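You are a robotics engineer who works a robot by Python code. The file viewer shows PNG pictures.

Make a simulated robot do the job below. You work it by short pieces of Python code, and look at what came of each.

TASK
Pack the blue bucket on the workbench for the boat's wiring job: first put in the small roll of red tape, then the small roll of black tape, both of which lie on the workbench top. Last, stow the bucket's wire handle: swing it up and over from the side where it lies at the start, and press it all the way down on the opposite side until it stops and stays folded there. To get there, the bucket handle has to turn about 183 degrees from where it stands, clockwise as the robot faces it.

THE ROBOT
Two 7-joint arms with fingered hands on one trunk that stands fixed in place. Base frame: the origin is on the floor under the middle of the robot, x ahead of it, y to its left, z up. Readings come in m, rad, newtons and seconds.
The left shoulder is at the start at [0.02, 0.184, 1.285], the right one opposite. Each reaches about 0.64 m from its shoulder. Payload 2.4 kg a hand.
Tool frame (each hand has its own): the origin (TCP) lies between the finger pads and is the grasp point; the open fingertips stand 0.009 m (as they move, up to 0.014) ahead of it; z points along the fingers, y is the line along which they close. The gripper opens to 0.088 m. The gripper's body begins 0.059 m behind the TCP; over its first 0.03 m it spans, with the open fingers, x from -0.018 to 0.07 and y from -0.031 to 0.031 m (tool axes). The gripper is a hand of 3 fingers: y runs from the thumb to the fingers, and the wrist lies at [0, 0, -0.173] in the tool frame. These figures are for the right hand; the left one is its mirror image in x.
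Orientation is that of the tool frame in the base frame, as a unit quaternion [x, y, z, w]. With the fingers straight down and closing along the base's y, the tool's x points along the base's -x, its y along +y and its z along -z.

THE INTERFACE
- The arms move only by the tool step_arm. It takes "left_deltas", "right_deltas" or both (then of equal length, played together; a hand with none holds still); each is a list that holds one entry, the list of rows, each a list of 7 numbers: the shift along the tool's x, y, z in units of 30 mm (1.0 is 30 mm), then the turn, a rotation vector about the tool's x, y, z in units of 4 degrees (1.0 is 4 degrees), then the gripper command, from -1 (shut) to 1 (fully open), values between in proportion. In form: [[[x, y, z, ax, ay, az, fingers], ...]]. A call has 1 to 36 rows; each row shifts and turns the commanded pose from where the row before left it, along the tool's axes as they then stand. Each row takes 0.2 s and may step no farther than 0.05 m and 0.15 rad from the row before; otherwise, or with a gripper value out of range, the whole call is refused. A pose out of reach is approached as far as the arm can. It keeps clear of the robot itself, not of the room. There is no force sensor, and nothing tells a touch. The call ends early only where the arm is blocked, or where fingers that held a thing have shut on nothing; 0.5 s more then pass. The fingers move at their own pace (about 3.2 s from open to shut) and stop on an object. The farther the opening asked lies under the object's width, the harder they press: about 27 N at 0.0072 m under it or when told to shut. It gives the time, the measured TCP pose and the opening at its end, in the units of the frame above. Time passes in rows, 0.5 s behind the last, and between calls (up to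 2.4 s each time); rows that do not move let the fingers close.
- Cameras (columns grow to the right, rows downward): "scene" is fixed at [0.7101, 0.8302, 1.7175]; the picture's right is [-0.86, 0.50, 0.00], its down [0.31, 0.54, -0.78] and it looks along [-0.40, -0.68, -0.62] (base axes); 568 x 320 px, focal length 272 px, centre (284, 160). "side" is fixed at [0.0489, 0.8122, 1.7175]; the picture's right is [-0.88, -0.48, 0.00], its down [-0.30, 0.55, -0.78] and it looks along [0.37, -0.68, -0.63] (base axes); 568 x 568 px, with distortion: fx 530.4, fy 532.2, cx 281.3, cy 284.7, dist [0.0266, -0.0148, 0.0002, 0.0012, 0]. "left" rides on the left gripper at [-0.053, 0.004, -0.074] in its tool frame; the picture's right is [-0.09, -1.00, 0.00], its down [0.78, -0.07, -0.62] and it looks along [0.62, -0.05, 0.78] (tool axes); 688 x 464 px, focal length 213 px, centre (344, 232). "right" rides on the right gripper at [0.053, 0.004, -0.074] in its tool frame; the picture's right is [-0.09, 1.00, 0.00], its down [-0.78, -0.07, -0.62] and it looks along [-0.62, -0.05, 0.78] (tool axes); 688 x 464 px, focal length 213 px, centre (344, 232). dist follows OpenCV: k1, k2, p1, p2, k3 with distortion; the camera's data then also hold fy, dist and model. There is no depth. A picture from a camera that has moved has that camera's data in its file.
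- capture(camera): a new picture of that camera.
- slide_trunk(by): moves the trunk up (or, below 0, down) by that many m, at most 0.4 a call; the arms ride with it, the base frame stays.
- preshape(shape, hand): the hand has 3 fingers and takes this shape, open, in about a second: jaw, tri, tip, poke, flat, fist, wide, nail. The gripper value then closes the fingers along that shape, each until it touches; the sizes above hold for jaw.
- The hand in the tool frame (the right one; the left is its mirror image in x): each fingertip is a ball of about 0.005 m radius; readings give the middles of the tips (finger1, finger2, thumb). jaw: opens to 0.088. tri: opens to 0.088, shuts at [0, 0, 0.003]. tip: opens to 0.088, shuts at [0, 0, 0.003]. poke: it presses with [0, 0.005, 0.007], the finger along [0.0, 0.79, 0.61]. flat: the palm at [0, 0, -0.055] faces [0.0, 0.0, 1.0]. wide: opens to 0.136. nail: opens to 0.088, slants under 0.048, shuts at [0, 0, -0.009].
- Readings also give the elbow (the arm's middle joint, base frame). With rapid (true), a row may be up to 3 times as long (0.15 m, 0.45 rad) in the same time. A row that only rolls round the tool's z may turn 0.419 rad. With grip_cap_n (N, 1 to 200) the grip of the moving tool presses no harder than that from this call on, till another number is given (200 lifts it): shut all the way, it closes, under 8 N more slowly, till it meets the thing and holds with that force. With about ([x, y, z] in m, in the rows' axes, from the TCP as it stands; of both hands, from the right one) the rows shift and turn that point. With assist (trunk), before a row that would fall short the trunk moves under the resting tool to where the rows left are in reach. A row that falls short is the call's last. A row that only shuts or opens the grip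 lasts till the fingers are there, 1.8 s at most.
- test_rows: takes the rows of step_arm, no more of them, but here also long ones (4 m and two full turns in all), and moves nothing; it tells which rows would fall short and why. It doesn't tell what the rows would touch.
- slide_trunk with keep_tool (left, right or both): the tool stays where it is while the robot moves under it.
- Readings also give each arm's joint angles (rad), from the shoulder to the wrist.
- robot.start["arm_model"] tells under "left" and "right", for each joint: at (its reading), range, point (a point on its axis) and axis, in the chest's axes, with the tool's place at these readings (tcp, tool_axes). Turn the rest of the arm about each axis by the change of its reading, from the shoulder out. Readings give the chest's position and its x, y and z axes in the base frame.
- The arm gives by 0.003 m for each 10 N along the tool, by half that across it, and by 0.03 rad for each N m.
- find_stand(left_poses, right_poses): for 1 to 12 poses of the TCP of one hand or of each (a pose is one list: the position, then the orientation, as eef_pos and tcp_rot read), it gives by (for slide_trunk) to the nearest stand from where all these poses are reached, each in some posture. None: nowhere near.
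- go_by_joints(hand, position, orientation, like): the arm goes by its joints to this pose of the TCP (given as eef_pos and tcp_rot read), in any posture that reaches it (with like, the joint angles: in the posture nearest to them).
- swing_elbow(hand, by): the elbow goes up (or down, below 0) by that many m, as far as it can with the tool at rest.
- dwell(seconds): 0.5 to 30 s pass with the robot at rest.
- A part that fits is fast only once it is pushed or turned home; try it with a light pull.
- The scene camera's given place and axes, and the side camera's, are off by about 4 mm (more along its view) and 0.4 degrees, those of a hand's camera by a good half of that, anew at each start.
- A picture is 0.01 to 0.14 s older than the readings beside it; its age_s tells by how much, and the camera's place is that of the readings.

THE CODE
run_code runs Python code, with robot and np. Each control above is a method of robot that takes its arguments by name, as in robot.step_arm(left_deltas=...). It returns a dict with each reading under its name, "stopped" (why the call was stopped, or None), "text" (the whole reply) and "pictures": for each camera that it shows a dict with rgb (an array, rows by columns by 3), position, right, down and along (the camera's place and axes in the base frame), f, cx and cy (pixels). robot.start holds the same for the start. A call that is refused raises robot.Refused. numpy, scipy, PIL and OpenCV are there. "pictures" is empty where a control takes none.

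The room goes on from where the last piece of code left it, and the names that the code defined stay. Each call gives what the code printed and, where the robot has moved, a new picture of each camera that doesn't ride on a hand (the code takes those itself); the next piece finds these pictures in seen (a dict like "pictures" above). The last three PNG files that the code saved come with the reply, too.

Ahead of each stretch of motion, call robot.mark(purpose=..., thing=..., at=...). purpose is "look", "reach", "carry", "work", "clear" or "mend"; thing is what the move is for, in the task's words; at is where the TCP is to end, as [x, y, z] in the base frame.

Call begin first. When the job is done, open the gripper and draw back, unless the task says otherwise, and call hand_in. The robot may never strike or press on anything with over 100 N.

Request:
begin()

```text
The code runs in /workdir/runs/start0.
time: 0.0
left_eef_pos: [0.2938, 0.2028, 1.4415]
left_tcp_rot: [0.0, 1.0, -0.001, 0.001]
left_finger_gap: 0.0879
left_shape: jaw
left_fingertips: [[-0.0084, 0.0495, 0.0017], [0.0081, 0.0495, 0.003], [-0.0003, -0.0493, 0.0025]]
left_joint angles: [2.843, 0.33, 0.588, 1.002, 2.658, 2.011, -1.269]
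left_elbow: [0.1103, 0.2476, 1.4972]
right_eef_pos: [0.256, -0.3385, 1.4189]
right_tcp_rot: [0.0, 1.0, -0.001, 0.0]
right_finger_gap: 0.0881
right_shape: jaw
right_fingertips: [[0.007, 0.0484, 0.004], [-0.008, 0.0492, 0.0048], [-0.0001, -0.0494, 0.0027]]
right_joint angles: [2.866, -0.014, -0.838, 1.124, 0.222, -1.834, -2.328]
right_elbow: [0.1031, -0.2015, 1.5087]
trunk travel left (down, up): [-0.498, 0.332]
chest position: [-0.0001, -0.0, 1.2854]
chest axes: [[1.0, 0.0, -0.0002], [0.0, 1.0, 0.0], [0.0002, 0.0, 1.0]]
at 0 s; pictures: scene, side
```

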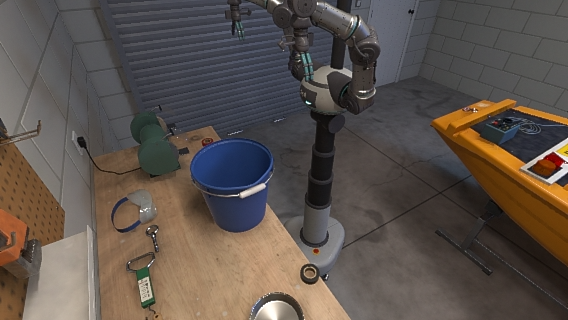

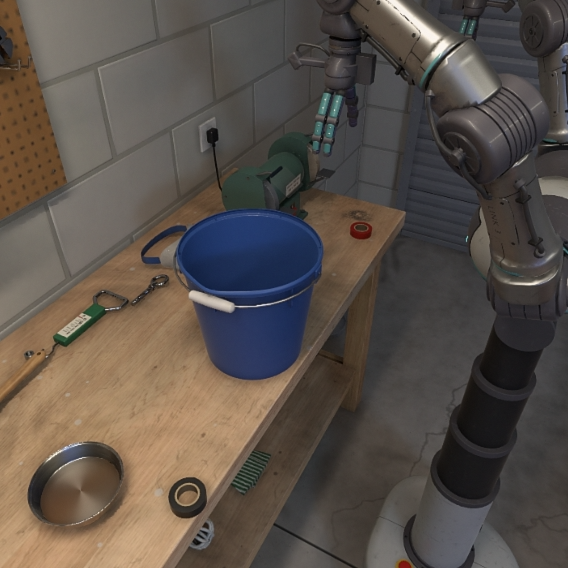

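```python
import numpy as np, cv2
from PIL import Image
print(robot.start.keys())
print(robot.start['arm_model'])
P={}
for c in ['scene','side','left','right']:
    r=robot.capture(camera=c)
    P[c]=r['pictures'][c]
    print(c,{k:v for k,v in P[c].items() if k!='rgb'})
def save(name,img,s=1,box=None):
    if box: img=img[box[1]:box[3],box[0]:box[2]]
    im=Image.fromarray(np.asarray(img).astype(np.uint8))
    if s!=1: im=im.resize((int(im.width*s),int(im.height*s)),Image.BICUBIC)
    im.save(name)
save('scene.png',P['scene']['rgb'],2.5)
save('left.png',P['left']['rgb'],1.6)
save('right.png',P['right']['rgb'],1.6)
P0=dict(P)
```

```text
dict_keys(['stopped', 'text', 'time', 'left_eef_pos', 'left_tcp_rot', 'left_finger_gap', 'left_shape', 'left_fingertips', 'left_joint angles', 'left_elbow', 'right_eef_pos', 'right_tcp_rot', 'right_finger_gap', 'right_shape', 'right_fingertips', 'right_joint angles', 'right_elbow', 'trunk travel left (down, up)', 'chest position', 'chest axes', 'pictures', 'arm_model'])
{'left': {'at': [2.84401, 0.32899, 0.5887, 1.00199, 2.65901, 2.00992, -1.26885], 'range': [[-1.15192, 2.96706], [-0.40143, 2.56563], [-2.56563, 2.56563], [0.03491, 2.51327], [-2.86234, 2.86234], [-2.00713, 2.00713], [-3.00197, 3.00197]], 'point': [[0.0198, 0.1232, 0.0002], [0.0198, 0.1843, 0.0002], [0.0397, 0.2075, 0.0652], [0.1083, 0.2479, 0.2148], [0.1635, 0.2434, 0.2659], [0.2932, 0.2031, 0.3299], [0.2932, 0.2031, 0.2749]], 'axis': [[0.0, -1.0, 0.0], [-0.9561, 0.0, 0.2931], [-0.2774, -0.3232, -0.9048], [0.4522, 0.787, -0.4197], [-0.8636, 0.2687, -0.4266], [0.2971, 0.9549, 0.0], [-0.0015, 0.0004, 1.0]], 'slides': [False, False, False, False, False, False, False], 'tcp': [0.2934, 0.203, 0.1569], 'tool_axes': [[-1.0, -0.0004, -0.0015], [-0.0004, 1.0, -0.0004], [0.0015, -0.0004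, -1.0]]}, 'right': {'at': [2.86653, -0.01414, -0.83776, 1.12434, 0.22078, -1.83417, -2.32862], 'range': [[-1.15192, 2.96706], [-0.40143, 2.56563], [-2.56563, 2.56563], [0.03491, 2.51327], [-2.86234, 2.86234], [-2.00713, 2.00713], [-3.00197, 3.00197]], 'point': [[0.0198, -0.1232, 0.0002], [0.0198, -0.1843, 0.0002], [0.0392, -0.1833, 0.0693], [0.1016, -0.2004, 0.2259], [0.1502, -0.2386, 0.2691], [0.2554, -0.3383, 0.3082], [0.2555, -0.3383, 0.2532]], 'axis': [[0.0, -1.0, 0.0], [0.9625, 0.0, -0.2714], [0.2713, 0.0142, 0.9624], [0.7126, 0.6691, -0.2108], [0.7007, -0.664, 0.2609], [-0.6877, -0.7259, -0.0007], [0.0009, 0.0, -1.0]], 'slides': [False, False, False, False, False, False, False], 'tcp': [0.2556, -0.3383, 0.1352], 'tool_axes': [[-1.0, 0.0006, -0.0009], [0.0006, 1.0, 0.0], [0.0009, 0.0, -1.0]]}}
scene {'position': array([0.7101, 0.8302, 1.7175]), 'right': array([-0.8633,  0.5047,  0.    ]), 'down': array([ 0.3137,  0.5365, -0.7834]), 'along': array([-0.3954, -0.6763, -0.6215]), 'f': 271.8, 'cx': 284.0, 'cy': 160.0, 'age_s': 0.054}
side {'position': array([0.0489, 0.8122, 1.7175]), 'right': array([-0.8773, -0.48  ,  0.    ]), 'down': array([-0.3011,  0.5504, -0.7787]), 'along': array([ 0.3738, -0.6831, -0.6274]), 'f': 530.4, 'cx': 281.3, 'cy': 284.7, 'fy': 532.2, 'dist': array([ 0.0266, -0.0148,  0.0002,  0.0012,  0.    ]), 'model': 'radial', 'age_s': 0.038}
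left {'position': array([0.3466, 0.2073, 1.5132]), 'right': array([ 0.0863, -0.9963,  0.0013]), 'down': array([-0.7818, -0.0669,  0.62  ]), 'along': array([-0.6176, -0.0545, -0.7846]), 'f': 212.6, 'cx': 344.0, 'cy': 232.0, 'age_s': 0.031}
right {'position': array([ 0.2048, -0.3338,  1.4939]), 'right': array([ 8.670e-02,  9.962e-01, -6.000e-04]), 'down': array([ 0.7805, -0.0675,  0.6215]), 'along': array([ 0.6191, -0.0543, -0.7834]), 'f': 212.6, 'cx': 344.0, 'cy': 232.0, 'age_s': 0.025}
at 0 s; pictures: scene.png, left.png, right.png
```

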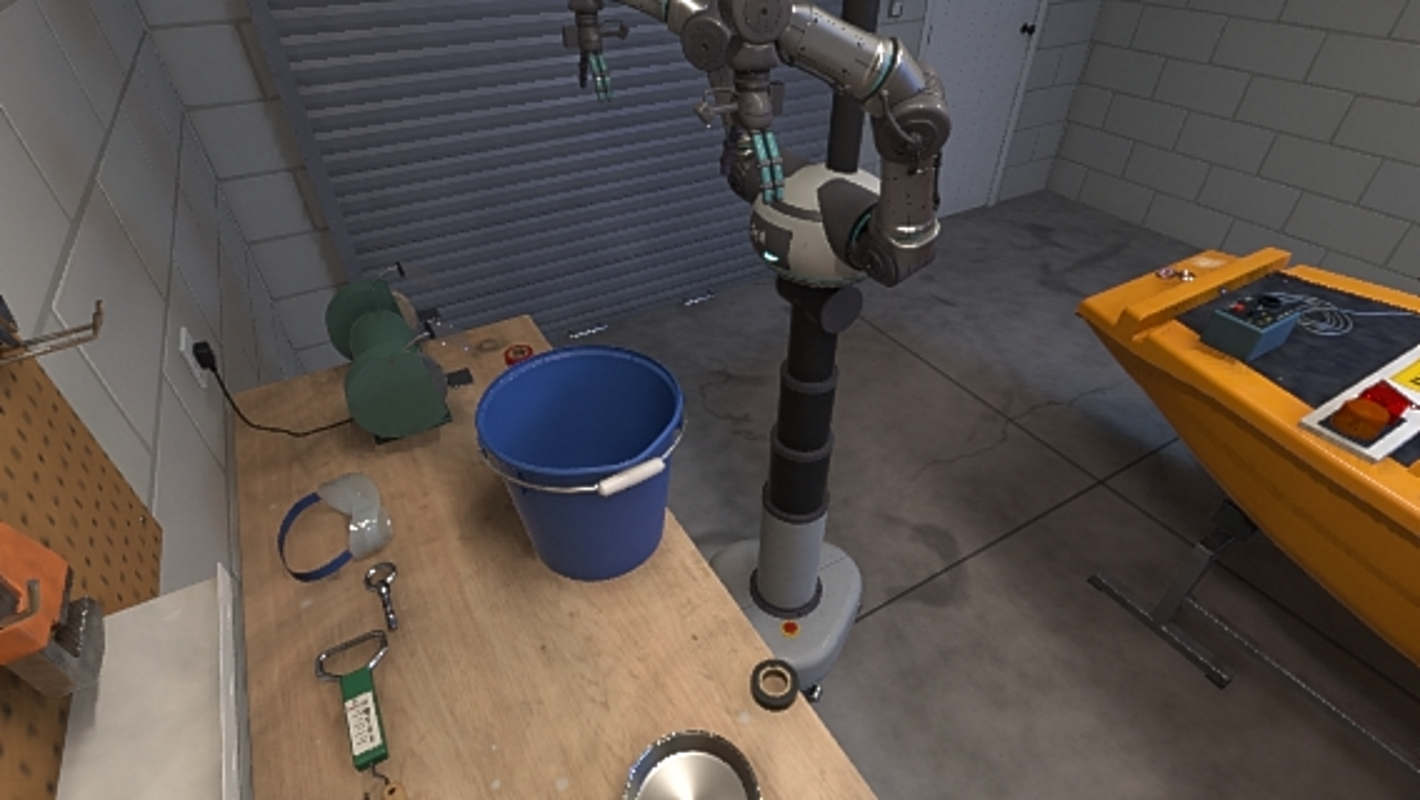

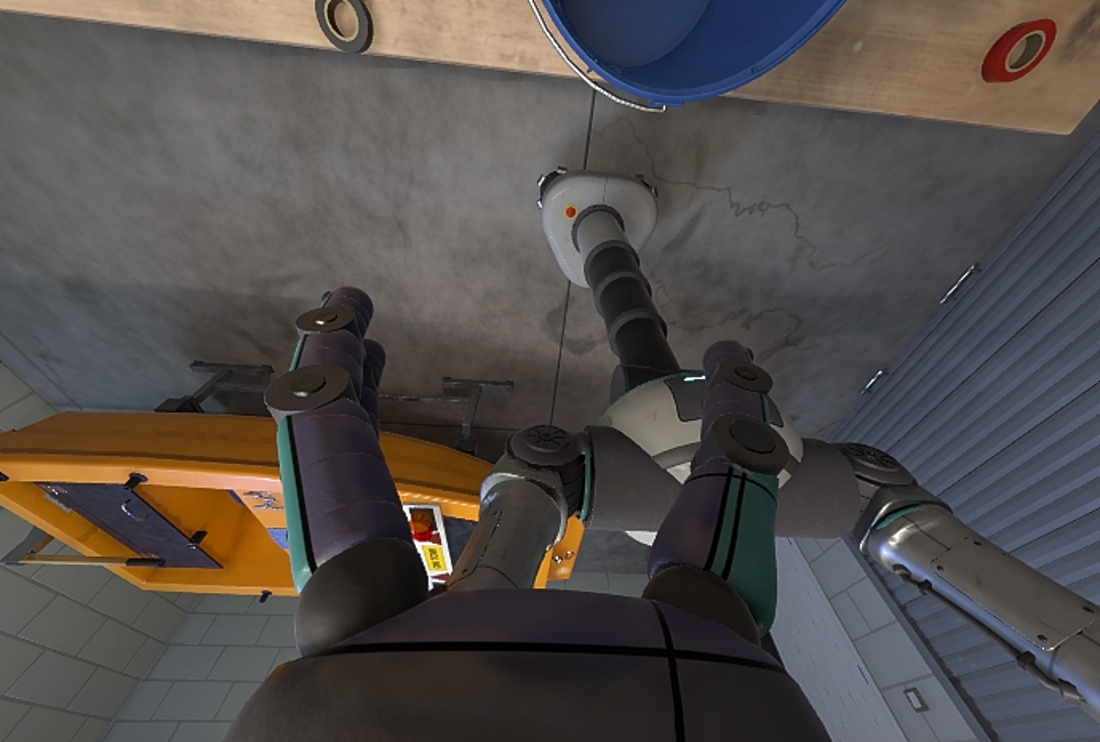

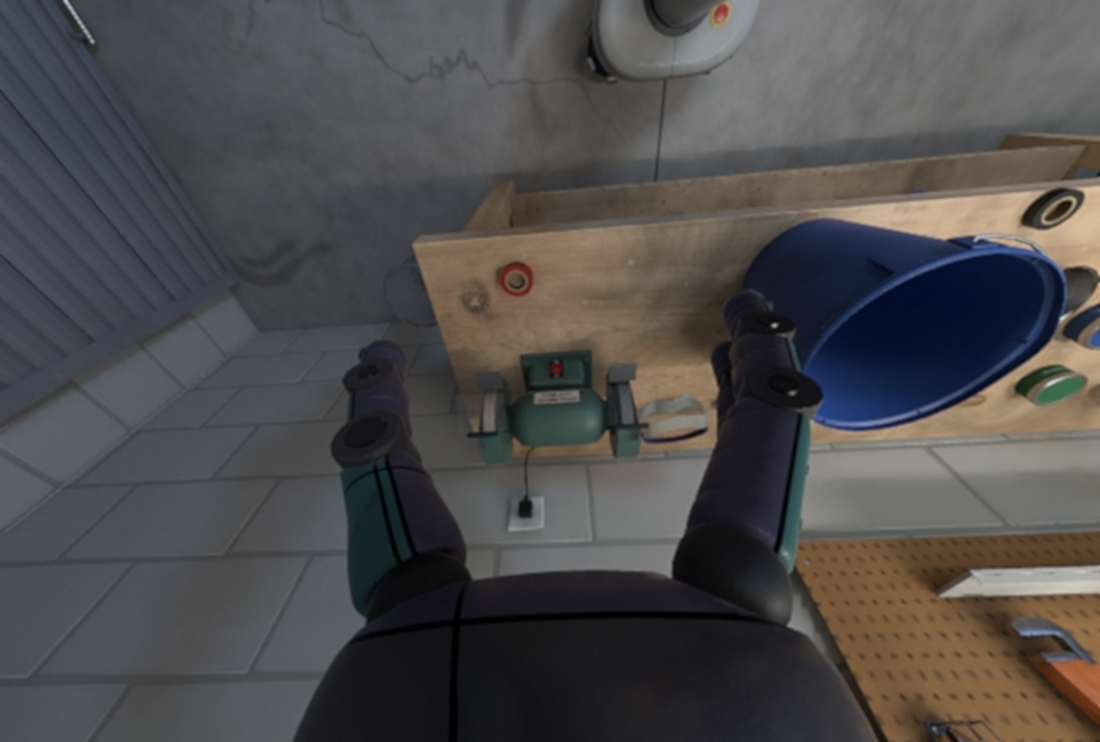

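```python
def zoom(name,img,box,s,grid=10):
    x0,y0,x1,y1=box
    im=cv2.resize(np.ascontiguousarray(img[y0:y1,x0:x1]).astype(np.uint8),None,fx=s,fy=s,interpolation=cv2.INTER_CUBIC)
    if grid:
        for x in range((x0//grid+1)*grid,x1,grid):
            X=int((x-x0+0.5)*s); cv2.line(im,(X,0),(X,8),(255,255,0),1); 
            if x%(2*grid)==0: cv2.putText(im,str(x),(X-12,20),0,0.4,(255,255,0),1)
        for y in range((y0//grid+1)*grid,y1,grid):
            Y=int((y-y0+0.5)*s); cv2.line(im,(0,Y),(8,Y),(255,255,0),1)
            if y%(2*grid)==0: cv2.putText(im,str(y),(10,Y+4),0,0.4,(255,255,0),1)
    if name: Image.fromarray(im).save(name)
    return im
zoom('a.png',P['side']['rgb'],(150,190,390,400),5)
zoom('b.png',P['scene']['rgb'],(175,125,295,245),8)
zoom('c.png',P['right']['rgb'],(450,100,688,290),5)
```

```text
at 0 s; pictures: a.png, b.png, c.png
```

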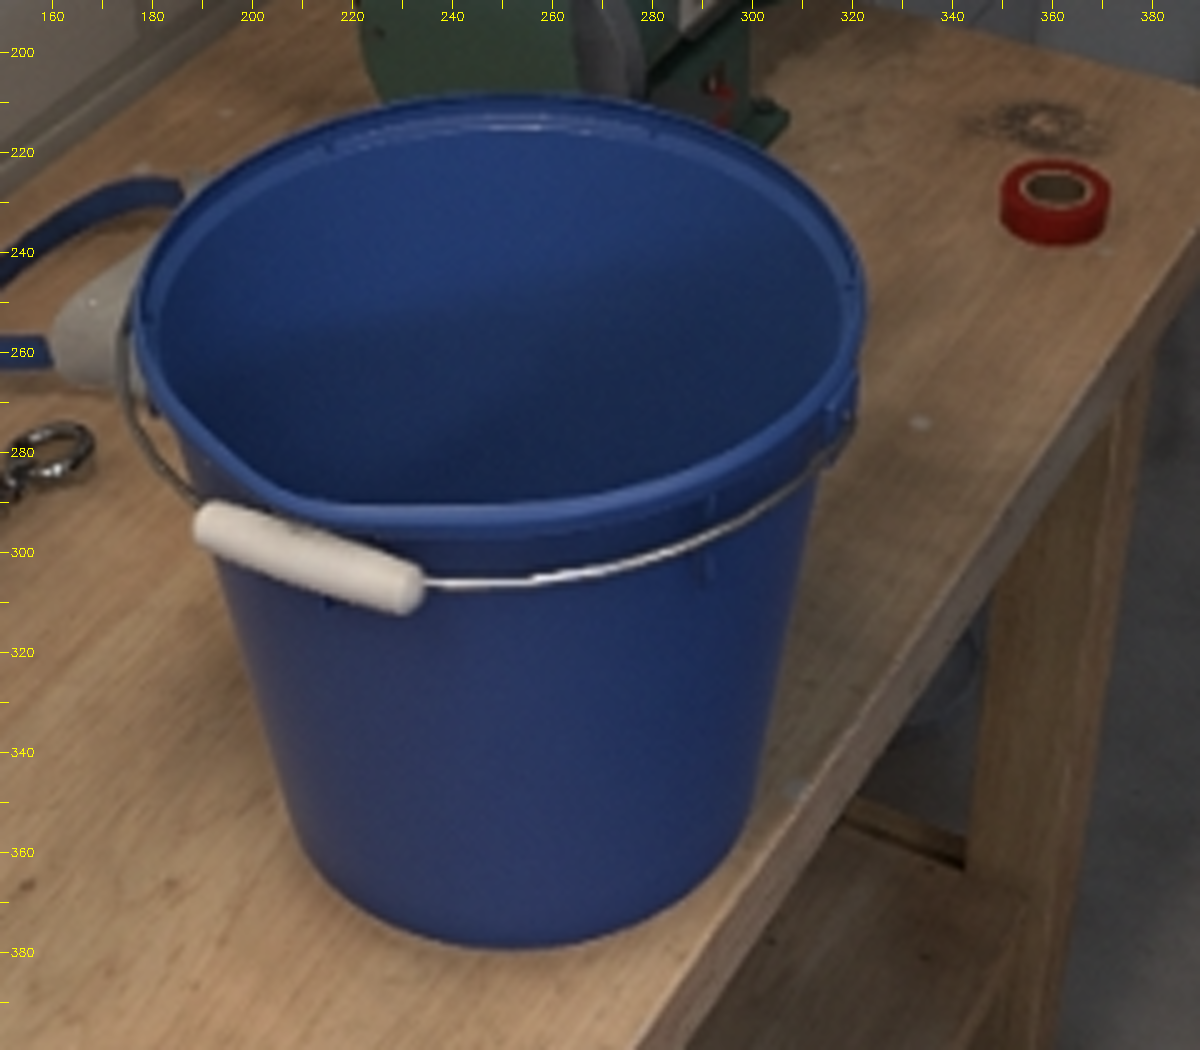

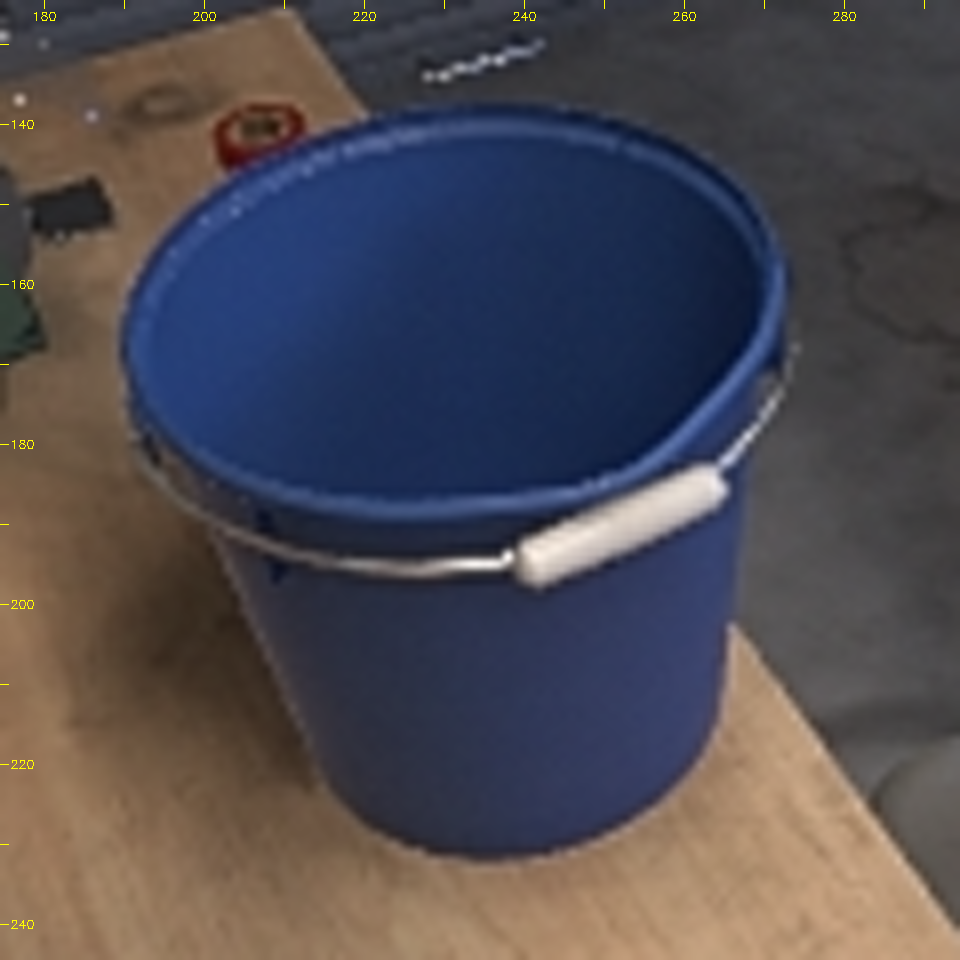

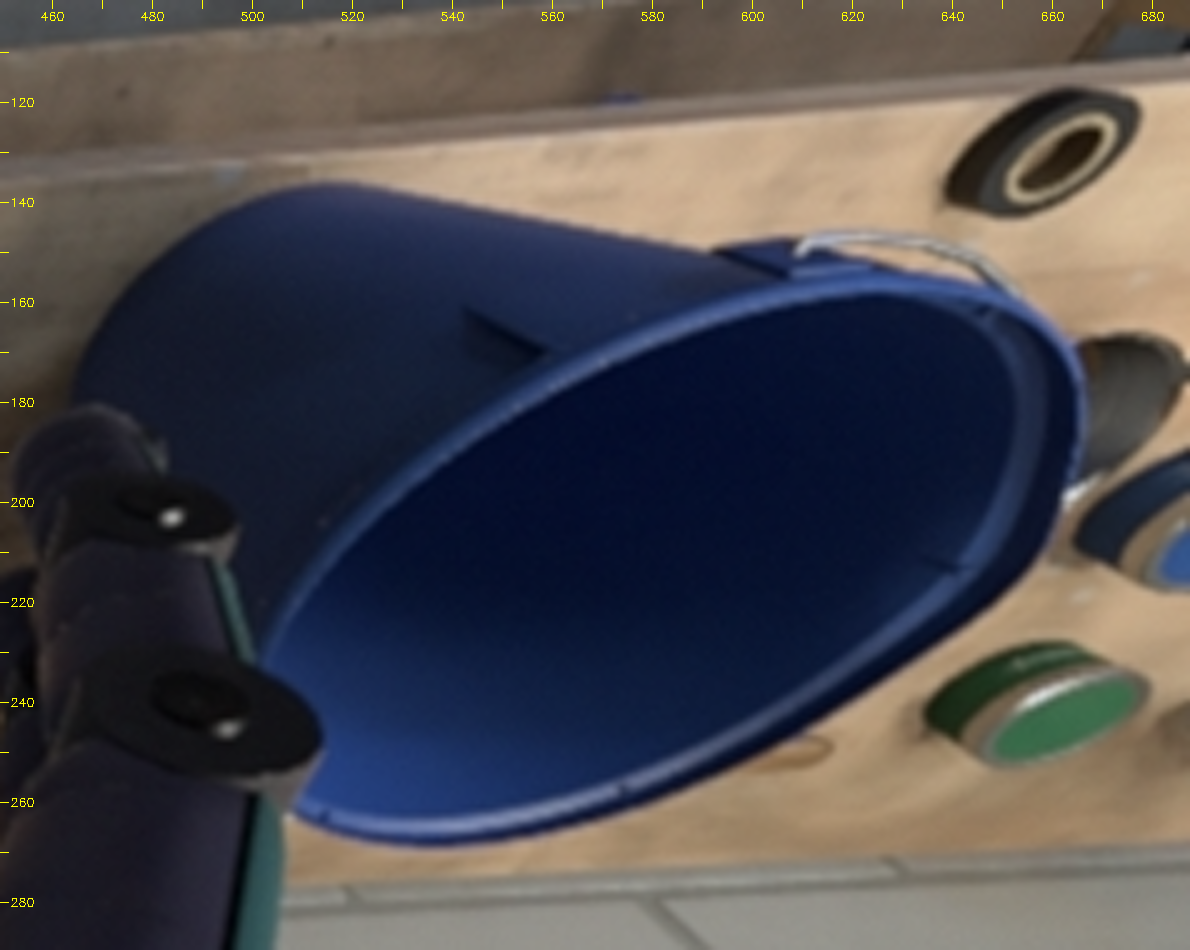

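```python
def tile(name,ims,n):
    h=max(i.shape[0] for i in ims); w=max(i.shape[1] for i in ims)
    rows=(len(ims)+n-1)//n
    out=np.zeros((h*rows,w*n,3),np.uint8)
    for k,i in enumerate(ims): out[(k//n)*h:(k//n)*h+i.shape[0],(k%n)*w:(k%n)*w+i.shape[1]]=i
    Image.fromarray(out).save(name)
def zc(p,cx,cy,r=25,s=10): return zoom(None,p['rgb'],(max(cx-r,0),max(cy-r,0),cx+r,cy+r),s,5)
tile('a.png',[zc(P['side'],360,230),zc(P['scene'],207,141),zc(P['left'],637,32),zc(P['right'],322,174)],2)
tile('b.png',[zc(P['side'],188,497),zc(P['scene'],310,273),zc(P['left'],215,25),zc(P['right'],658,130)],2)
zoom('c.png',P['left']['rgb'],(320,0,540,90),5)
```

```text
at 0 s; pictures: a.png, b.png, c.png
```

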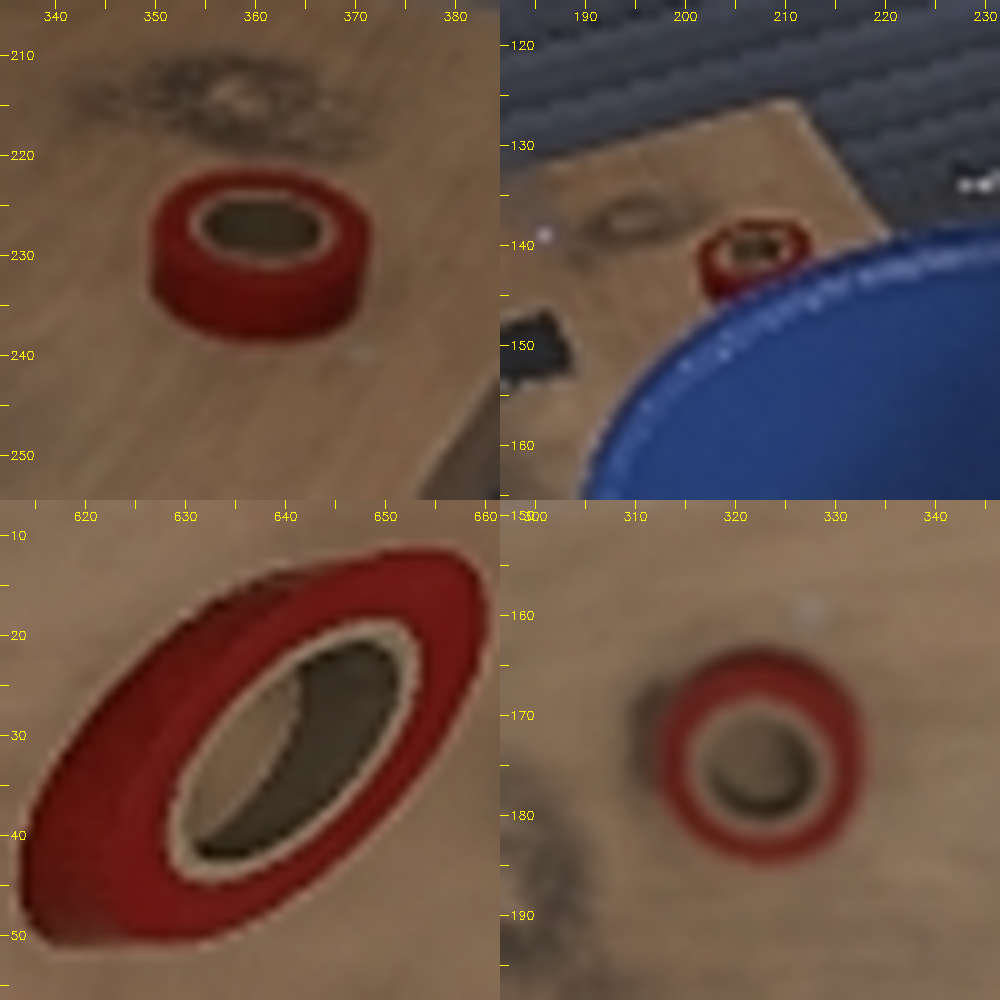

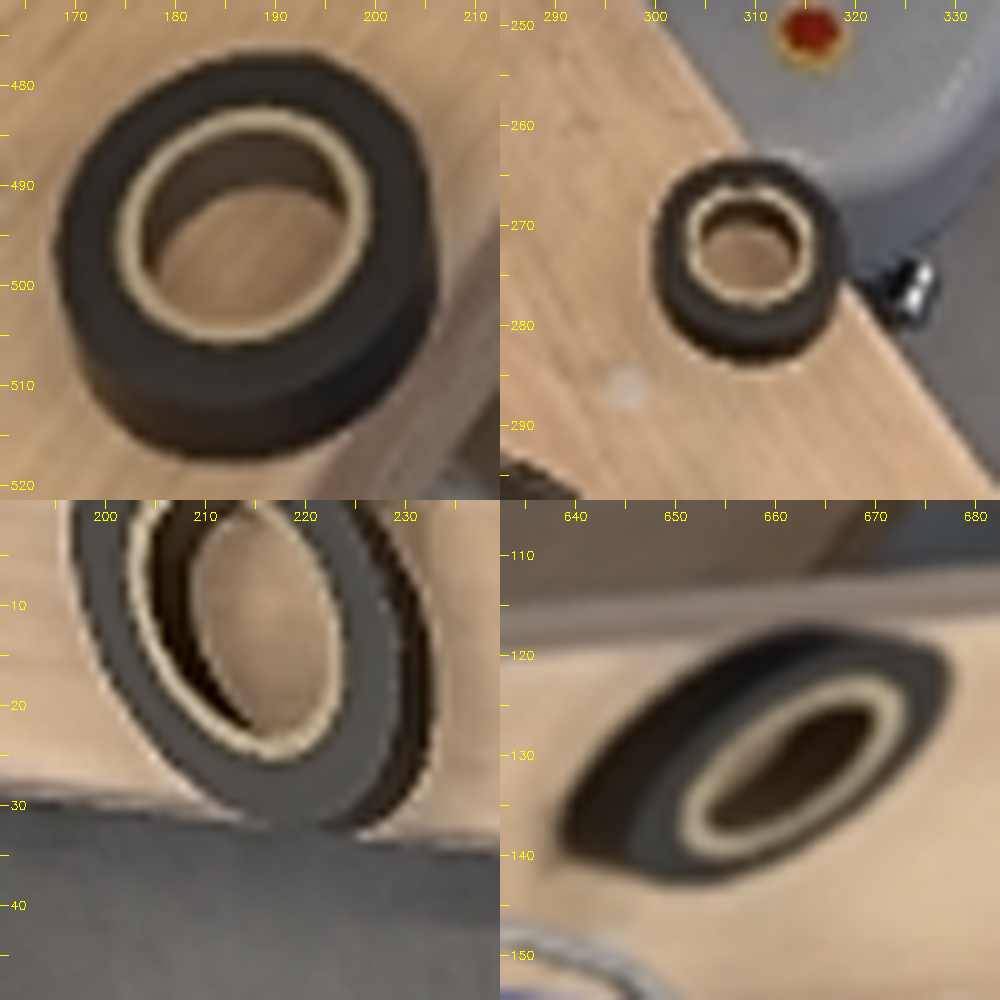

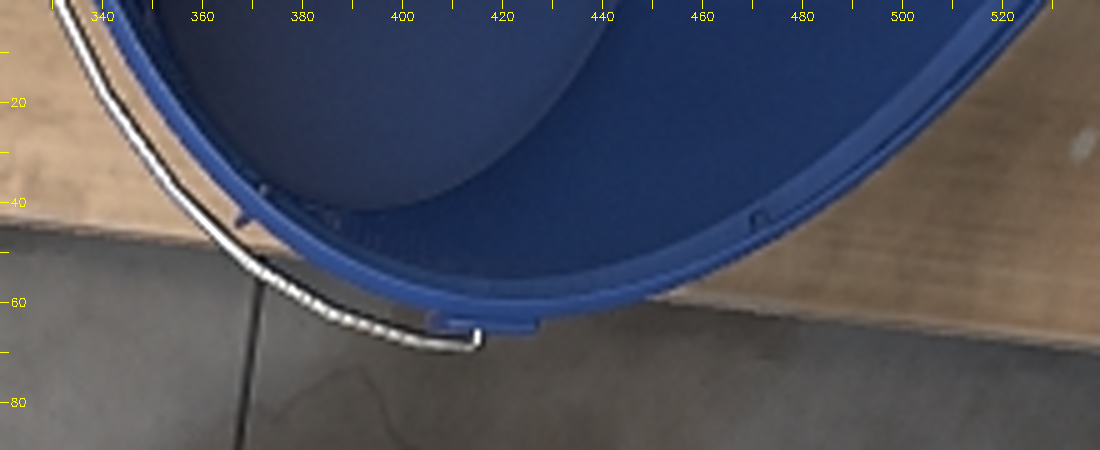

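```python
from scipy.optimize import least_squares
from scipy.spatial.transform import Rotation as Rot
def proj(p,X):
    X=np.atleast_2d(X)-p['position']
    x=X@p['right'];y=X@p['down'];z=X@p['along']
    x=x/z;y=y/z
    if 'dist' in p:
        k1,k2,p1,p2,k3=p['dist'];r2=x*x+y*y;rad=1+k1*r2+k2*r2**2+k3*r2**3
        x,y=x*rad+2*p1*x*y+p2*(r2+2*x*x),y*rad+p1*(r2+2*y*y)+2*p2*x*y
    return np.stack([p['f']*x+p['cx']-0.5,p.get('fy',p['f'])*y+p['cy']-0.5],1)
def ray(p,u,v):
    u+=0.5;v+=0.5
    if 'dist' in p:
        K=np.array([[p['f'],0,p['cx']],[0,p['fy'],p['cy']],[0,0,1]])
        x,y=cv2.undistortPoints(np.array([[[u,v]]],float),K,np.array(p['dist']))[0,0]
    else: x=(u-p['cx'])/p['f'];y=(v-p['cy'])/p['f']
    d=x*p['right']+y*p['down']+p['along'];return d/np.linalg.norm(d)
def onz(p,u,v,z):
    d=ray(p,u,v);return p['position']+d*(z-p['position'][2])/d[2]
def tri(obs):
    A=np.zeros((3,3));b=np.zeros(3)
    for p,u,v in obs:
        d=ray(p,u,v);M=np.eye(3)-np.outer(d,d);A+=M;b+=M@p['position']
    X=np.linalg.solve(A,b)
    return X.round(4),[ (proj(p,X)[0]-[u,v]).round(1).tolist() for p,u,v in obs]
S,C,L,R=P0['side'],P0['scene'],P0['left'],P0['right']
print('red',tri([(S,360.6,227.1),(C,207,140.5),(L,640.8,31.6),(R,322.6,175.2)]))
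print('black',tri([(S,186.8,494),(C,309.4,272),(L,213,11.3),(R,661.7,131.1)]))
print('grip near',tri([(S,231,307),(C,263.5,184.8)]))
print('grip far',tri([(S,191,294.5),(C,241,195)]))
print('pivot',tri([(S,319,272),(L,415,66),(R,609,150)]))
print('corner',tri([(S,406,211),(C,210.6,125.3),(L,1071/1.6,134/1.6),(R,414/1.6,245/1.6)]))
print('knot',tri([(S,358,214),(C,194.5,137.5),(R,474/1.6-.2,298/1.6-.2)]))
print('spot',tri([(S,333.5,274),(L,536,28.5),(R,631/1.6-.2,262/1.6-.2)]))
```

```text
red (array([ 0.4582, -0.417 ,  0.8955]), [[1.5, 0.7], [-0.5, -0.5], [0.9, -2.6], [0.5, -0.5]])
black (array([0.4098, 0.4772, 0.8987]), [[-0.5, 0.1], [-0.5, -0.2], [-0.6, -2.4], [1.6, -2.1]])
grip near (array([0.4493, 0.2578, 1.1199]), [[-0.2, 0.6], [-0.1, -0.3]])
grip far (array([0.5288, 0.2635, 1.12  ]), [[-0.2, 0.5], [-0.1, -0.2]])
pivot (array([0.3561, 0.1037, 1.1264]), [[0.4, 0.0], [1.0, -2.9], [1.4, -1.6]])
corner (array([ 0.3822, -0.5921,  0.8777]), [[0.8, 0.6], [-0.3, -0.8], [0.5, -2.8], [0.1, -1.2]])
knot (array([ 0.5023, -0.5107,  0.8737]), [[1.5, 1.2], [-0.3, -0.2], [0.5, 1.2]])
spot (array([ 0.447 , -0.2048,  0.8784]), [[1.1, 0.0], [1.5, -3.1], [0.3, -0.8]])
at 0 s; pictures: none, as the robot has not moved
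```

```python
def corr(p,d):
    q=dict(p);B=np.stack([p['right'],p['down'],p['along']],1)
    B2=B@Rot.from_rotvec(d[:3]).as_matrix()
    q['right'],q['down'],q['along']=B2.T;q['position']=p['position']+B@d[3:];return q
for k in P0: P0[k]['name']=k
OBS={'red':[(S,360.6,227.1),(C,207,140.5),(L,640.8,31.6),(R,322.6,175.2)],
'black':[(S,186.8,494),(C,309.4,272),(L,213,11.3),(R,661.7,131.1)],
'gn':[(S,231,307),(C,263.5,184.8)],'gf':[(S,191,294.5),(C,241,195)],
'piv':[(S,319,272),(L,415,66),(R,609,150)],
'corner':[(S,406,211),(C,210.6,125.3),(L,1071/1.6,134/1.6),(R,414/1.6,245/1.6)],
'knot':[(S,358,214),(C,194.5,137.5),(R,474/1.6-.2,298/1.6-.2)],
'spot':[(S,333.5,274),(L,536,28.5),(R,631/1.6-.2,262/1.6-.2)]}
cams=['side','scene','left','right']
def BA(OBS):
    names=list(OBS);x0=np.concatenate([np.zeros(24)]+[tri(OBS[n])[0] for n in names])
    def f(x):
        r=[]
        for i,c in enumerate(cams):
            s=1 if i<2 else .55
            r+=list(x[6*i:6*i+6]/(s*np.array([.005,.005,.005,.003,.003,.005])))
        for j,n in enumerate(names):
            for p,u,v in OBS[n]:
                i=cams.index(p['name'])
                r+=list((proj(corr(p,x[6*i:6*i+6]),x[24+3*j:27+3*j])[0]-[u,v])/0.6)
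        return np.array(r)
    s=least_squares(f,x0)
    D={c:s.x[6*i:6*i+6] for i,c in enumerate(cams)}
    X={n:s.x[24+3*j:27+3*j] for j,n in enumerate(names)}
    print('rms',np.sqrt(np.mean(s.fun[24:]**2))*.6)
    return D,X
D,X=BA(OBS)
np.set_printoptions(precision=4,suppress=True)
print(D);print(X)
def cc(p,n=None): return corr(p,D[n or p['name']])
S2,C2,L2,R2=map(cc,(S,C,L,R))
# rim outer points
rimS=[(250,208.3),(280,211),(300,218),(316,232),(322.5,247),(230,210),(210,215.5),(190,226),(178.5,243)]
rimC=[(237,137.3),(220,139.3),(205,145.5),(195,154.5),(189.5,167),(255,140.5),(267,148.5),(273,160)]
rimL=[(340,3),(352,22),(380,50),(396,59),(450,59.5),(480,44),(500,29.5),(528,2)]
rimR=[(520,203),(545,178),(570,165),(535,268.5),(570,263.5),(600,252),(510,218)]
def f(x):
    r=[]
    for p,pts in ((S2,rimS),(C2,rimC),(L2,rimL),(R2,rimR)):
        for u,v in pts:
            q=onz(p,u,v,x[2]); r.append(np.hypot(*(q[:2]-x[:2]))-x[3])
    return r
s=least_squares(f,[.49,.11,1.14,.13]);print(s.x,s.fun)
rim=s.x
botS=[(208,359),(216,369),(230,376),(250,379),(270,377),(285,370.5),(297,359)]
botC=[(215,222),(222,228.5),(236,231.8),(250,229),(260,222),(264.5,214)]
def f(x):
    r=[]
    for p,pts in ((S2,botS),(C2,botC),(R2,[(466,170),(480,151),(500,139),(518,136)])):
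        for u,v in pts:
            q=onz(p,u,v,X['spot'][2]); r.append(np.hypot(*(q[:2]-x[:2]))-x[2])
    return r
s=least_squares(f,[.49,.11,.1]);print(s.x,s.fun)
for n,p,pts in (('red',S2,[(349.5,228),(371.7,227)]),('red',R2,[(312.3,175),(333,175),(322.7,185.2)]),('black',S2,[(168,496),(205.7,492),(189,476.5)]),('black',C2,[(299.7,272),(319,272)])):
    print(n,[np.linalg.norm(onz(p,u,v,X[n][2])-X[n]) for u,v in pts])
```

```text
rms 0.2839384895245374
{'side': array([-0.0008,  0.0037,  0.0032, -0.0014, -0.0004,  0.0003]), 'scene': array([ 0.0022, -0.0004,  0.0002, -0.0002, -0.0006, -0.0002]), 'left': array([ 0.0021,  0.0005, -0.0017,  0.0003, -0.001 , -0.0006]), 'right': array([ 0.0014,  0.0012, -0.0026,  0.0001, -0.0009, -0.0028])}
{'red': array([ 0.4575, -0.4179,  0.8957]), 'black': array([0.4084, 0.4766, 0.9001]), 'gn': array([0.4483, 0.2553, 1.1196]), 'gf': array([0.5279, 0.2606, 1.1195]), 'piv': array([0.3546, 0.1045, 1.1268]), 'corner': array([ 0.3811, -0.593 ,  0.8787]), 'knot': array([ 0.4992, -0.5114,  0.8747]), 'spot': array([ 0.4455, -0.2043,  0.8778])}
[0.4967 0.1128 1.1415 0.1399] [-0.0008  0.0007  0.0013 -0.002  -0.0013  0.0002  0.0001  0.0011 -0.0035
  0.0001  0.0012 -0.0001 -0.0034 -0.0014 -0.0022 -0.0042  0.0016 -0.0018
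 -0.0022 -0.0018 -0.0008  0.0004 -0.0004  0.0002  0.001  -0.0008  0.0092
  0.0073 -0.0002  0.0032  0.0052 -0.0059]
[0.4971 0.1124 0.1013] [ 0.0042  0.0031 -0.0002 -0.003  -0.0012  0.0004  0.0023  0.0003 -0.0018
 -0.003  -0.0014  0.0004  0.0018 -0.0005 -0.0003 -0.0007 -0.0004]
red [np.float64(0.032842685142112915), np.float64(0.030972102085930982)]
red [np.float64(0.030844089178284455), np.float64(0.03073145336642664), np.float64(0.03211202106923544)]
black [np.float64(0.03033695318739747), np.float64(0.031056737904826603), np.float64(0.03123050348719368)]
black [np.float64(0.030951045137393222), np.float64(0.03053313564815402)]
at 0 s; pictures: none, as the robot has not moved
```

```python
def gam(im,g=0.6): return (255*(im/255.)**g).astype(np.uint8)
zoom('a.png',gam(S['rgb']),(270,0,568,240),4)
zoom('b.png',gam(C['rgb']),(215,0,390,125),7)
im1=zoom(None,gam(S['rgb']),(165,260,255,325),11,5);im2=zoom(None,gam(C['rgb']),(228,170,278,203),20,5)
tile('c.png',[im1,im2],1)
```

```text
at 0 s; pictures: a.png, b.png, c.png
```

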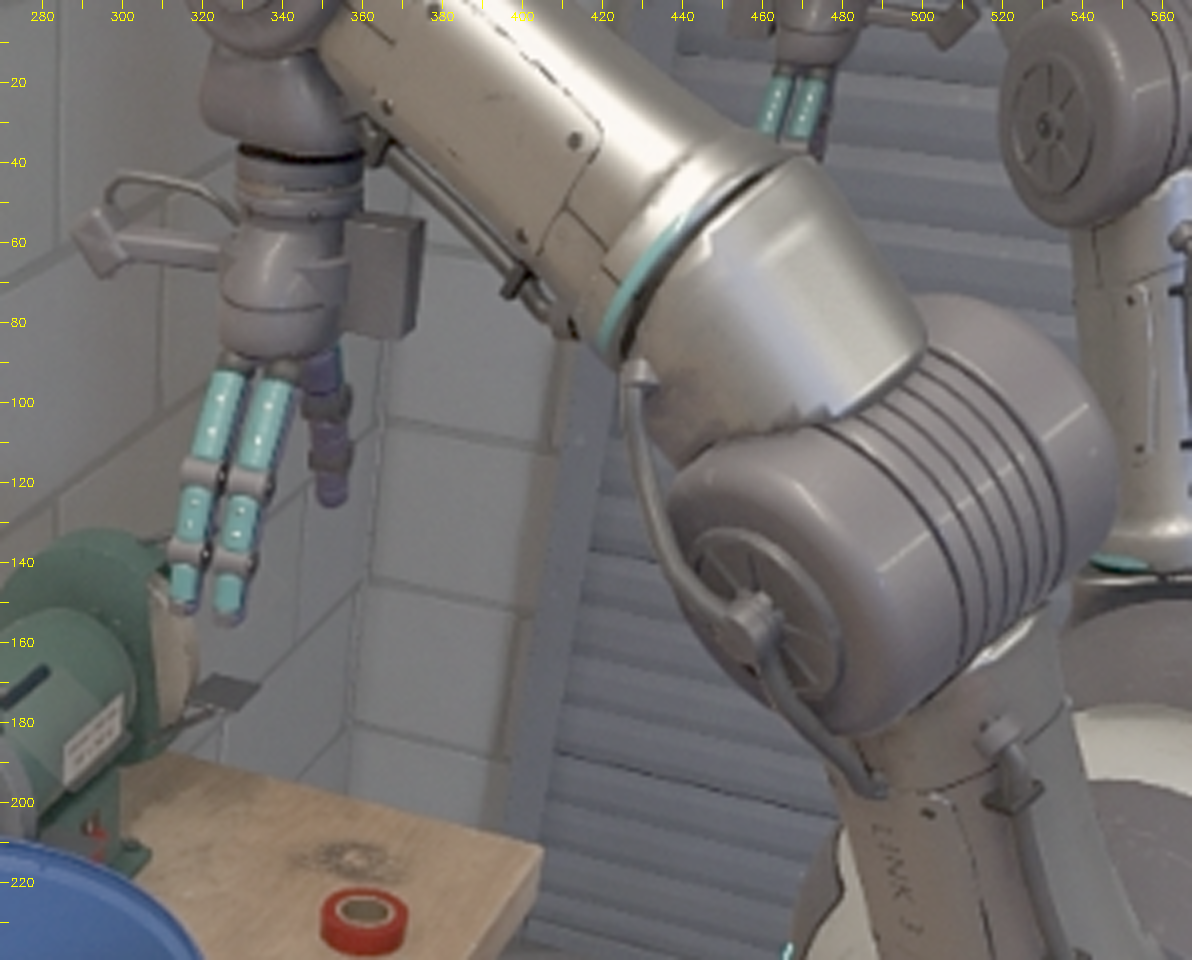

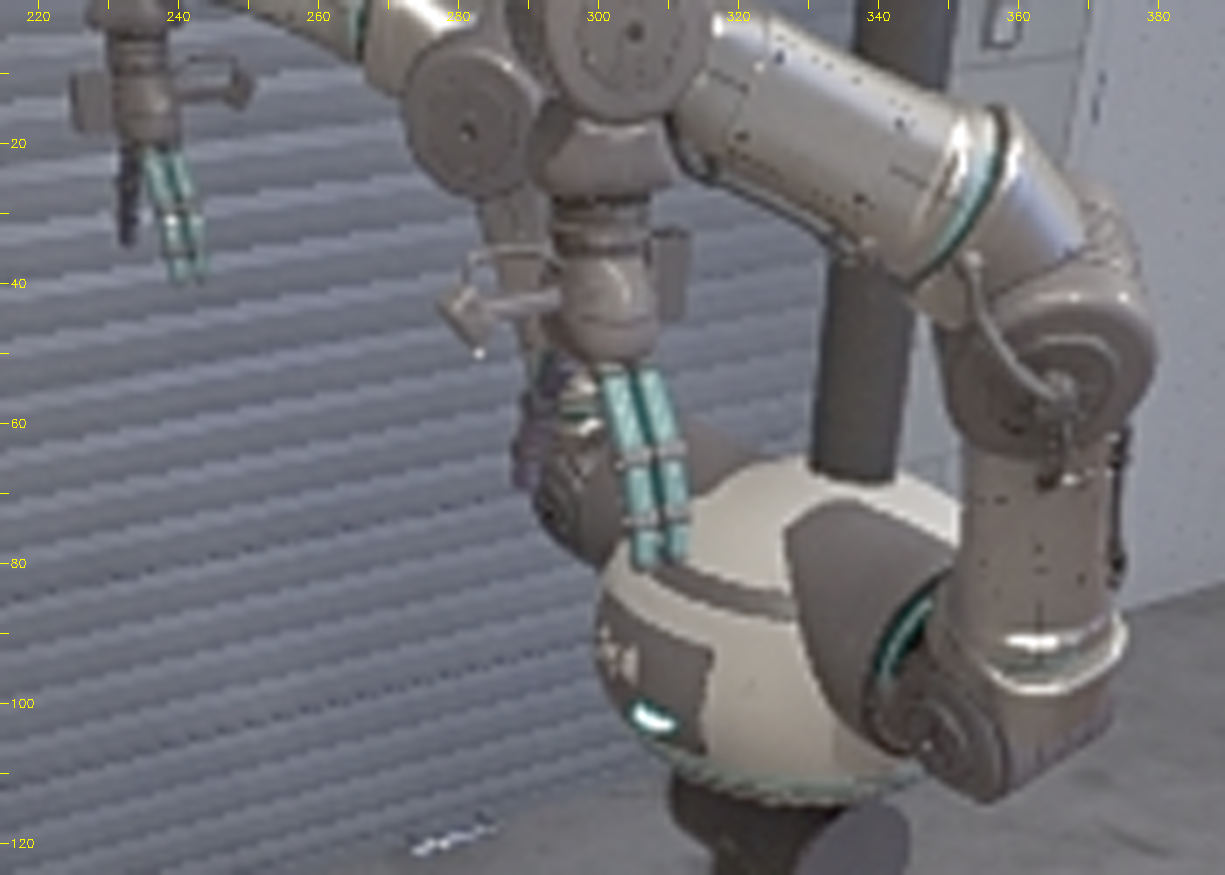

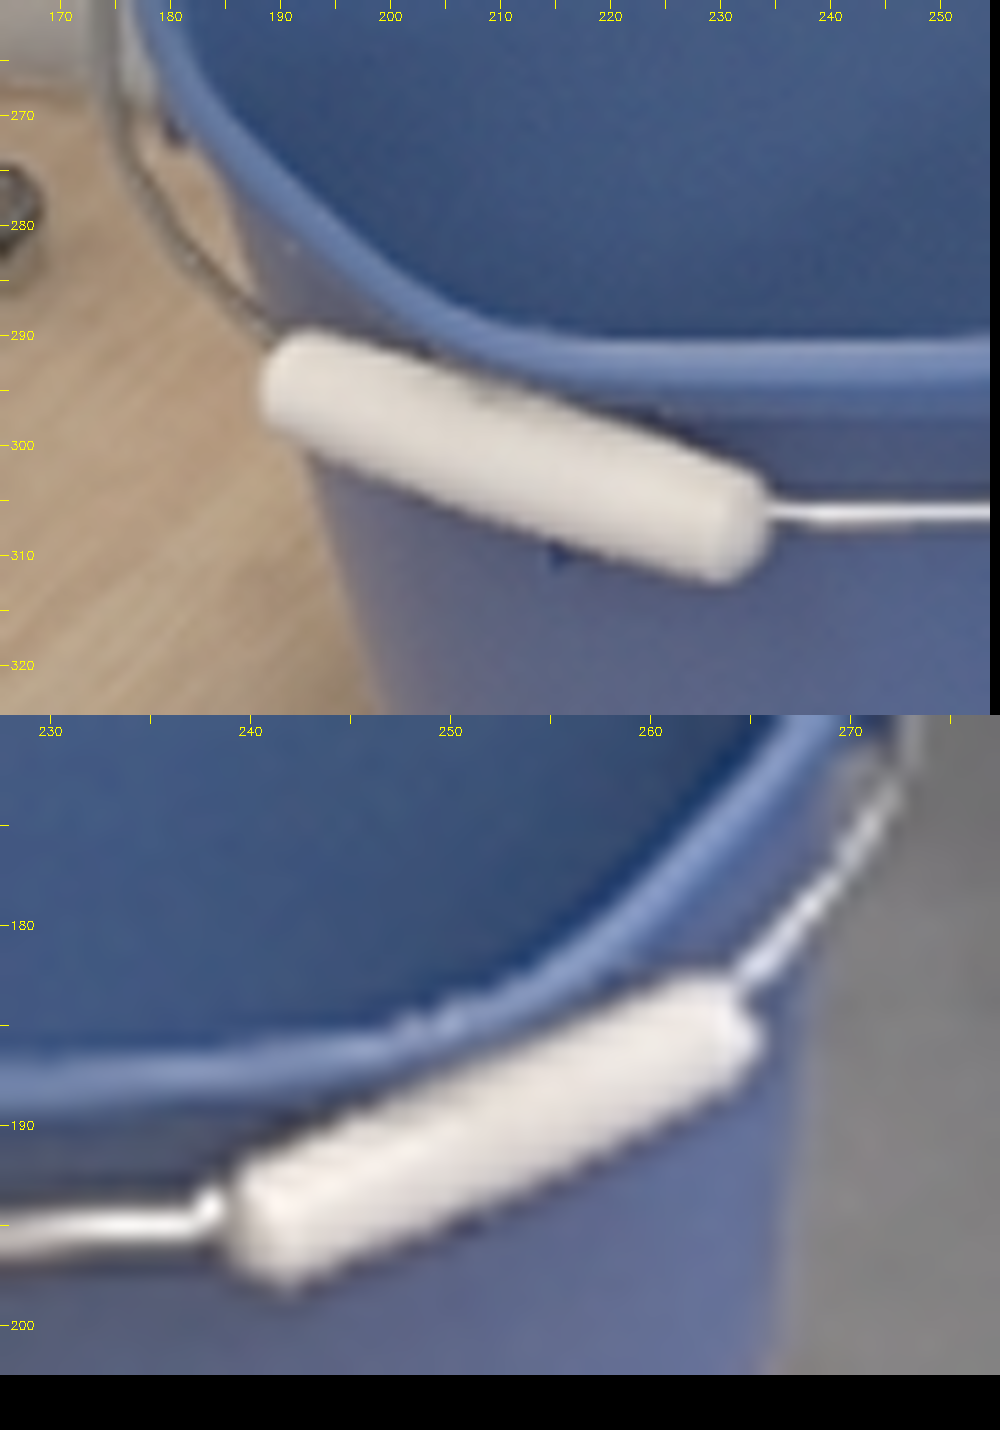

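```python
from scipy.optimize import minimize
AM=robot.start['arm_model']
def fk(h,q,cz):
    m=AM[h];Rm=np.eye(3);t=np.zeros(3);pts=[]
    for i in range(7):
        p=np.array(m['point'][i]);a=np.array(m['axis'][i]);a=a/np.linalg.norm(a)
        pts.append(Rm@p+t)
        Ri=Rot.from_rotvec(a*(q[i]-m['at'][i])).as_matrix()
        t=Rm@(p-Ri@p)+t;Rm=Rm@Ri
    o=np.array([0,0,cz])
    return Rm@np.array(m['tcp'])+t+o,Rm@np.array(m['tool_axes']).T,np.array(pts)+o
for h in ('left','right'):
    p,Rm,pts=fk(h,AM[h]['at'],1.2854);print(np.linalg.norm(np.diff(pts,axis=0),axis=1))
    q=np.array(AM[h]['at'])
    for e in (0.035,0.2,0.4,0.6):
        q[3]=e;p,Rm,pts=fk(h,q,1.2854);print(e,np.linalg.norm(pts[5]-pts[1]))
BC=np.array([0.497,0.1125]);TZ=0.878;RZ=1.142
def bdist(Xs):
    Xs=np.atleast_2d(Xs);r=np.hypot(*(Xs[:,:2]-BC).T);z=Xs[:,2];Q=np.stack([r,z],1)
    d=np.full(len(Q),9.)
    prof=[(0,TZ+.003),(.098,TZ+.003),(.126,1.118),(.134,RZ-.004)]
    for a,b in zip(prof[:-1],prof[1:]):
        a=np.array(a);b=np.array(b);t=np.clip((Q-a)@(b-a)/((b-a)@(b-a)),0,1)
        d=np.minimum(d,np.linalg.norm(Q-a-t[:,None]*(b-a),axis=1))
    return d-.004
def hand_spheres(h,p,Rm,gap=0.08,tape=False):
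    s=1 if h=='right' else -1;g=gap/2+.005
    L_=[([0,0,-.173],.045),([0,0,-.13],.036),([0,0,-.10],.028),([0,.012,-.075],.022),([0,-.012,-.075],.022),
        ([s*.056,.004,-.077],.017),([s*.04,0,-.085],.016),([-s*.028,0,-.078],.018),([-s*.028,0,-.098],.018),
        ([.008,g,.004],.007),([-.008,g,.004],.007),([0,-g,.004],.007),([.008,g-.004,-.025],.009),([-.008,g-.004,-.025],.009),([0,-g+.004,-.025],.009)]
    if tape: L_.append(([0,0,.003],.033))
    return np.array([p+Rm@np.array(c) for c,r in L_]),np.array([r for c,r in L_])
def arm_spheres(h,q,cz,**k):
    p,Rm,pts=fk(h,q,cz);c,r=hand_spheres(h,p,Rm,**k)
    t=np.linspace(0,1,10)[:,None]
    fa=pts[3]*(1-t)+pts[5]*t
    return np.vstack([c,fa]),np.concatenate([r,np.linspace(.055,.044,10)])
def ori(az,tilt,roll=0):
    # fingers down, tilted by 'tilt' toward azimuth az; roll about tool z (0: tool x toward the robot)
    return (Rot.from_euler('z',az,degrees=True)*Rot.from_euler('y',-tilt,degrees=True)*Rot.from_quat([0,1,0,0])*Rot.from_euler('z',roll,degrees=True)).as_matrix()
def ik(h,p,Rm,cz,q0,w=0.003):
    rg=np.array(AM[h]['range'])
    def f(q):
        a,b,_=fk(h,q,cz)
        return np.concatenate([a-p,0.2*Rot.from_matrix(b.T@Rm).as_rotvec(),w*(q-q0)])
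    s=least_squares(f,np.clip(q0,rg[:,0]+1e-3,rg[:,1]-1e-3),bounds=(rg[:,0],rg[:,1]))
    return s.x,np.linalg.norm(s.fun[:6])
for h,sy in (('right',-.184),('left',.184)):
  for cz in (1.17,1.2,1.23):
    sh=np.array([.02,sy,cz]);u=BC-sh[:2];az=np.degrees(np.arctan2(u[1],u[0]));u=u/np.linalg.norm(u)
    for roll in ((0,90,180) if h=='right' else (0,)):
        best=None
        for tilt in range(5,60,5):
            for wz in np.arange(1.14,1.27,.005):
                dh=np.sqrt(.455**2-(wz-cz)**2);w=np.array([*(sh[:2]+u*dh),wz]);Rm=ori(az,tilt,roll);p=w+Rm[:,2]*.173
                c,r=hand_spheres(h,p,Rm,tape=True);t=np.linspace(0,1,10)[:,None]
                c=np.vstack([c,(sh+w)/2*(1-t)+w*t]);r=np.concatenate([r,np.linspace(.055,.044,10)])
                cl=(bdist(c)-r).min()
                if cl>.01 and (best is None or p[2]<best[0][2]): best=(p,tilt,wz,cl)
        print(h,cz,round(az),roll,best)
```

```text
[0.0611 0.0718 0.1695 0.0754 0.1501 0.055 ]
0.035 0.46092859439017486
0.2 0.4630047977394376
0.4 0.46130580583318653
0.6 0.45500494961424354
[0.0611 0.0718 0.1694 0.0754 0.1501 0.055 ]
0.035 0.4608331327787678
0.2 0.4629230254485653
0.4 0.4612413036572544
0.6 0.4549582951545309
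right 1.17 32 0 (array([0.5   , 0.1144, 1.0675]), 40, np.float64(1.1999999999999986), np.float64(0.011121985831787348))
right 1.17 32 90 (array([0.4677, 0.0943, 1.0432]), 25, np.float64(1.1999999999999986), np.float64(0.010141982971507875))
right 1.17 32 180 (array([0.4787, 0.1012, 1.0552]), 30, np.float64(1.2049999999999985), np.float64(0.010280917145091571))
right 1.2 32 0 (array([0.5009, 0.1149, 1.0675]), 40, np.float64(1.1999999999999986), np.float64(0.012812680254905923))
right 1.2 32 90 (array([0.4685, 0.0948, 1.0432]), 25, np.float64(1.1999999999999986), np.float64(0.011023500765274134))
right 1.2 32 180 (array([0.4799, 0.1019, 1.0502]), 30, np.float64(1.1999999999999986), np.float64(0.01074212055376652))
right 1.23 32 0 (array([0.5   , 0.1144, 1.0675]), 40, np.float64(1.1999999999999986), np.float64(0.012600518996364645))
right 1.23 32 90 (array([0.4677, 0.0943, 1.0432]), 25, np.float64(1.1999999999999986), np.float64(0.01014198297150775))
right 1.23 32 180 (array([0.4793, 0.1015, 1.0552]), 30, np.float64(1.2049999999999985), np.float64(0.010921281240398921))
left 1.17 -9 0 (array([0.4831, 0.1146, 1.0377]), 5, np.float64(1.2099999999999984), np.float64(0.010294202182821552))
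left 1.2 -9 0 (array([0.4849, 0.1143, 1.0327]), 5, np.float64(1.2049999999999985), np.float64(0.013232371340574936))
left 1.23 -9 0 (array([0.4836, 0.1145, 1.0227]), 5, np.float64(1.1949999999999987), np.float64(0.012045791348602272))
at 0 s; pictures: none, as the robot has not moved
```

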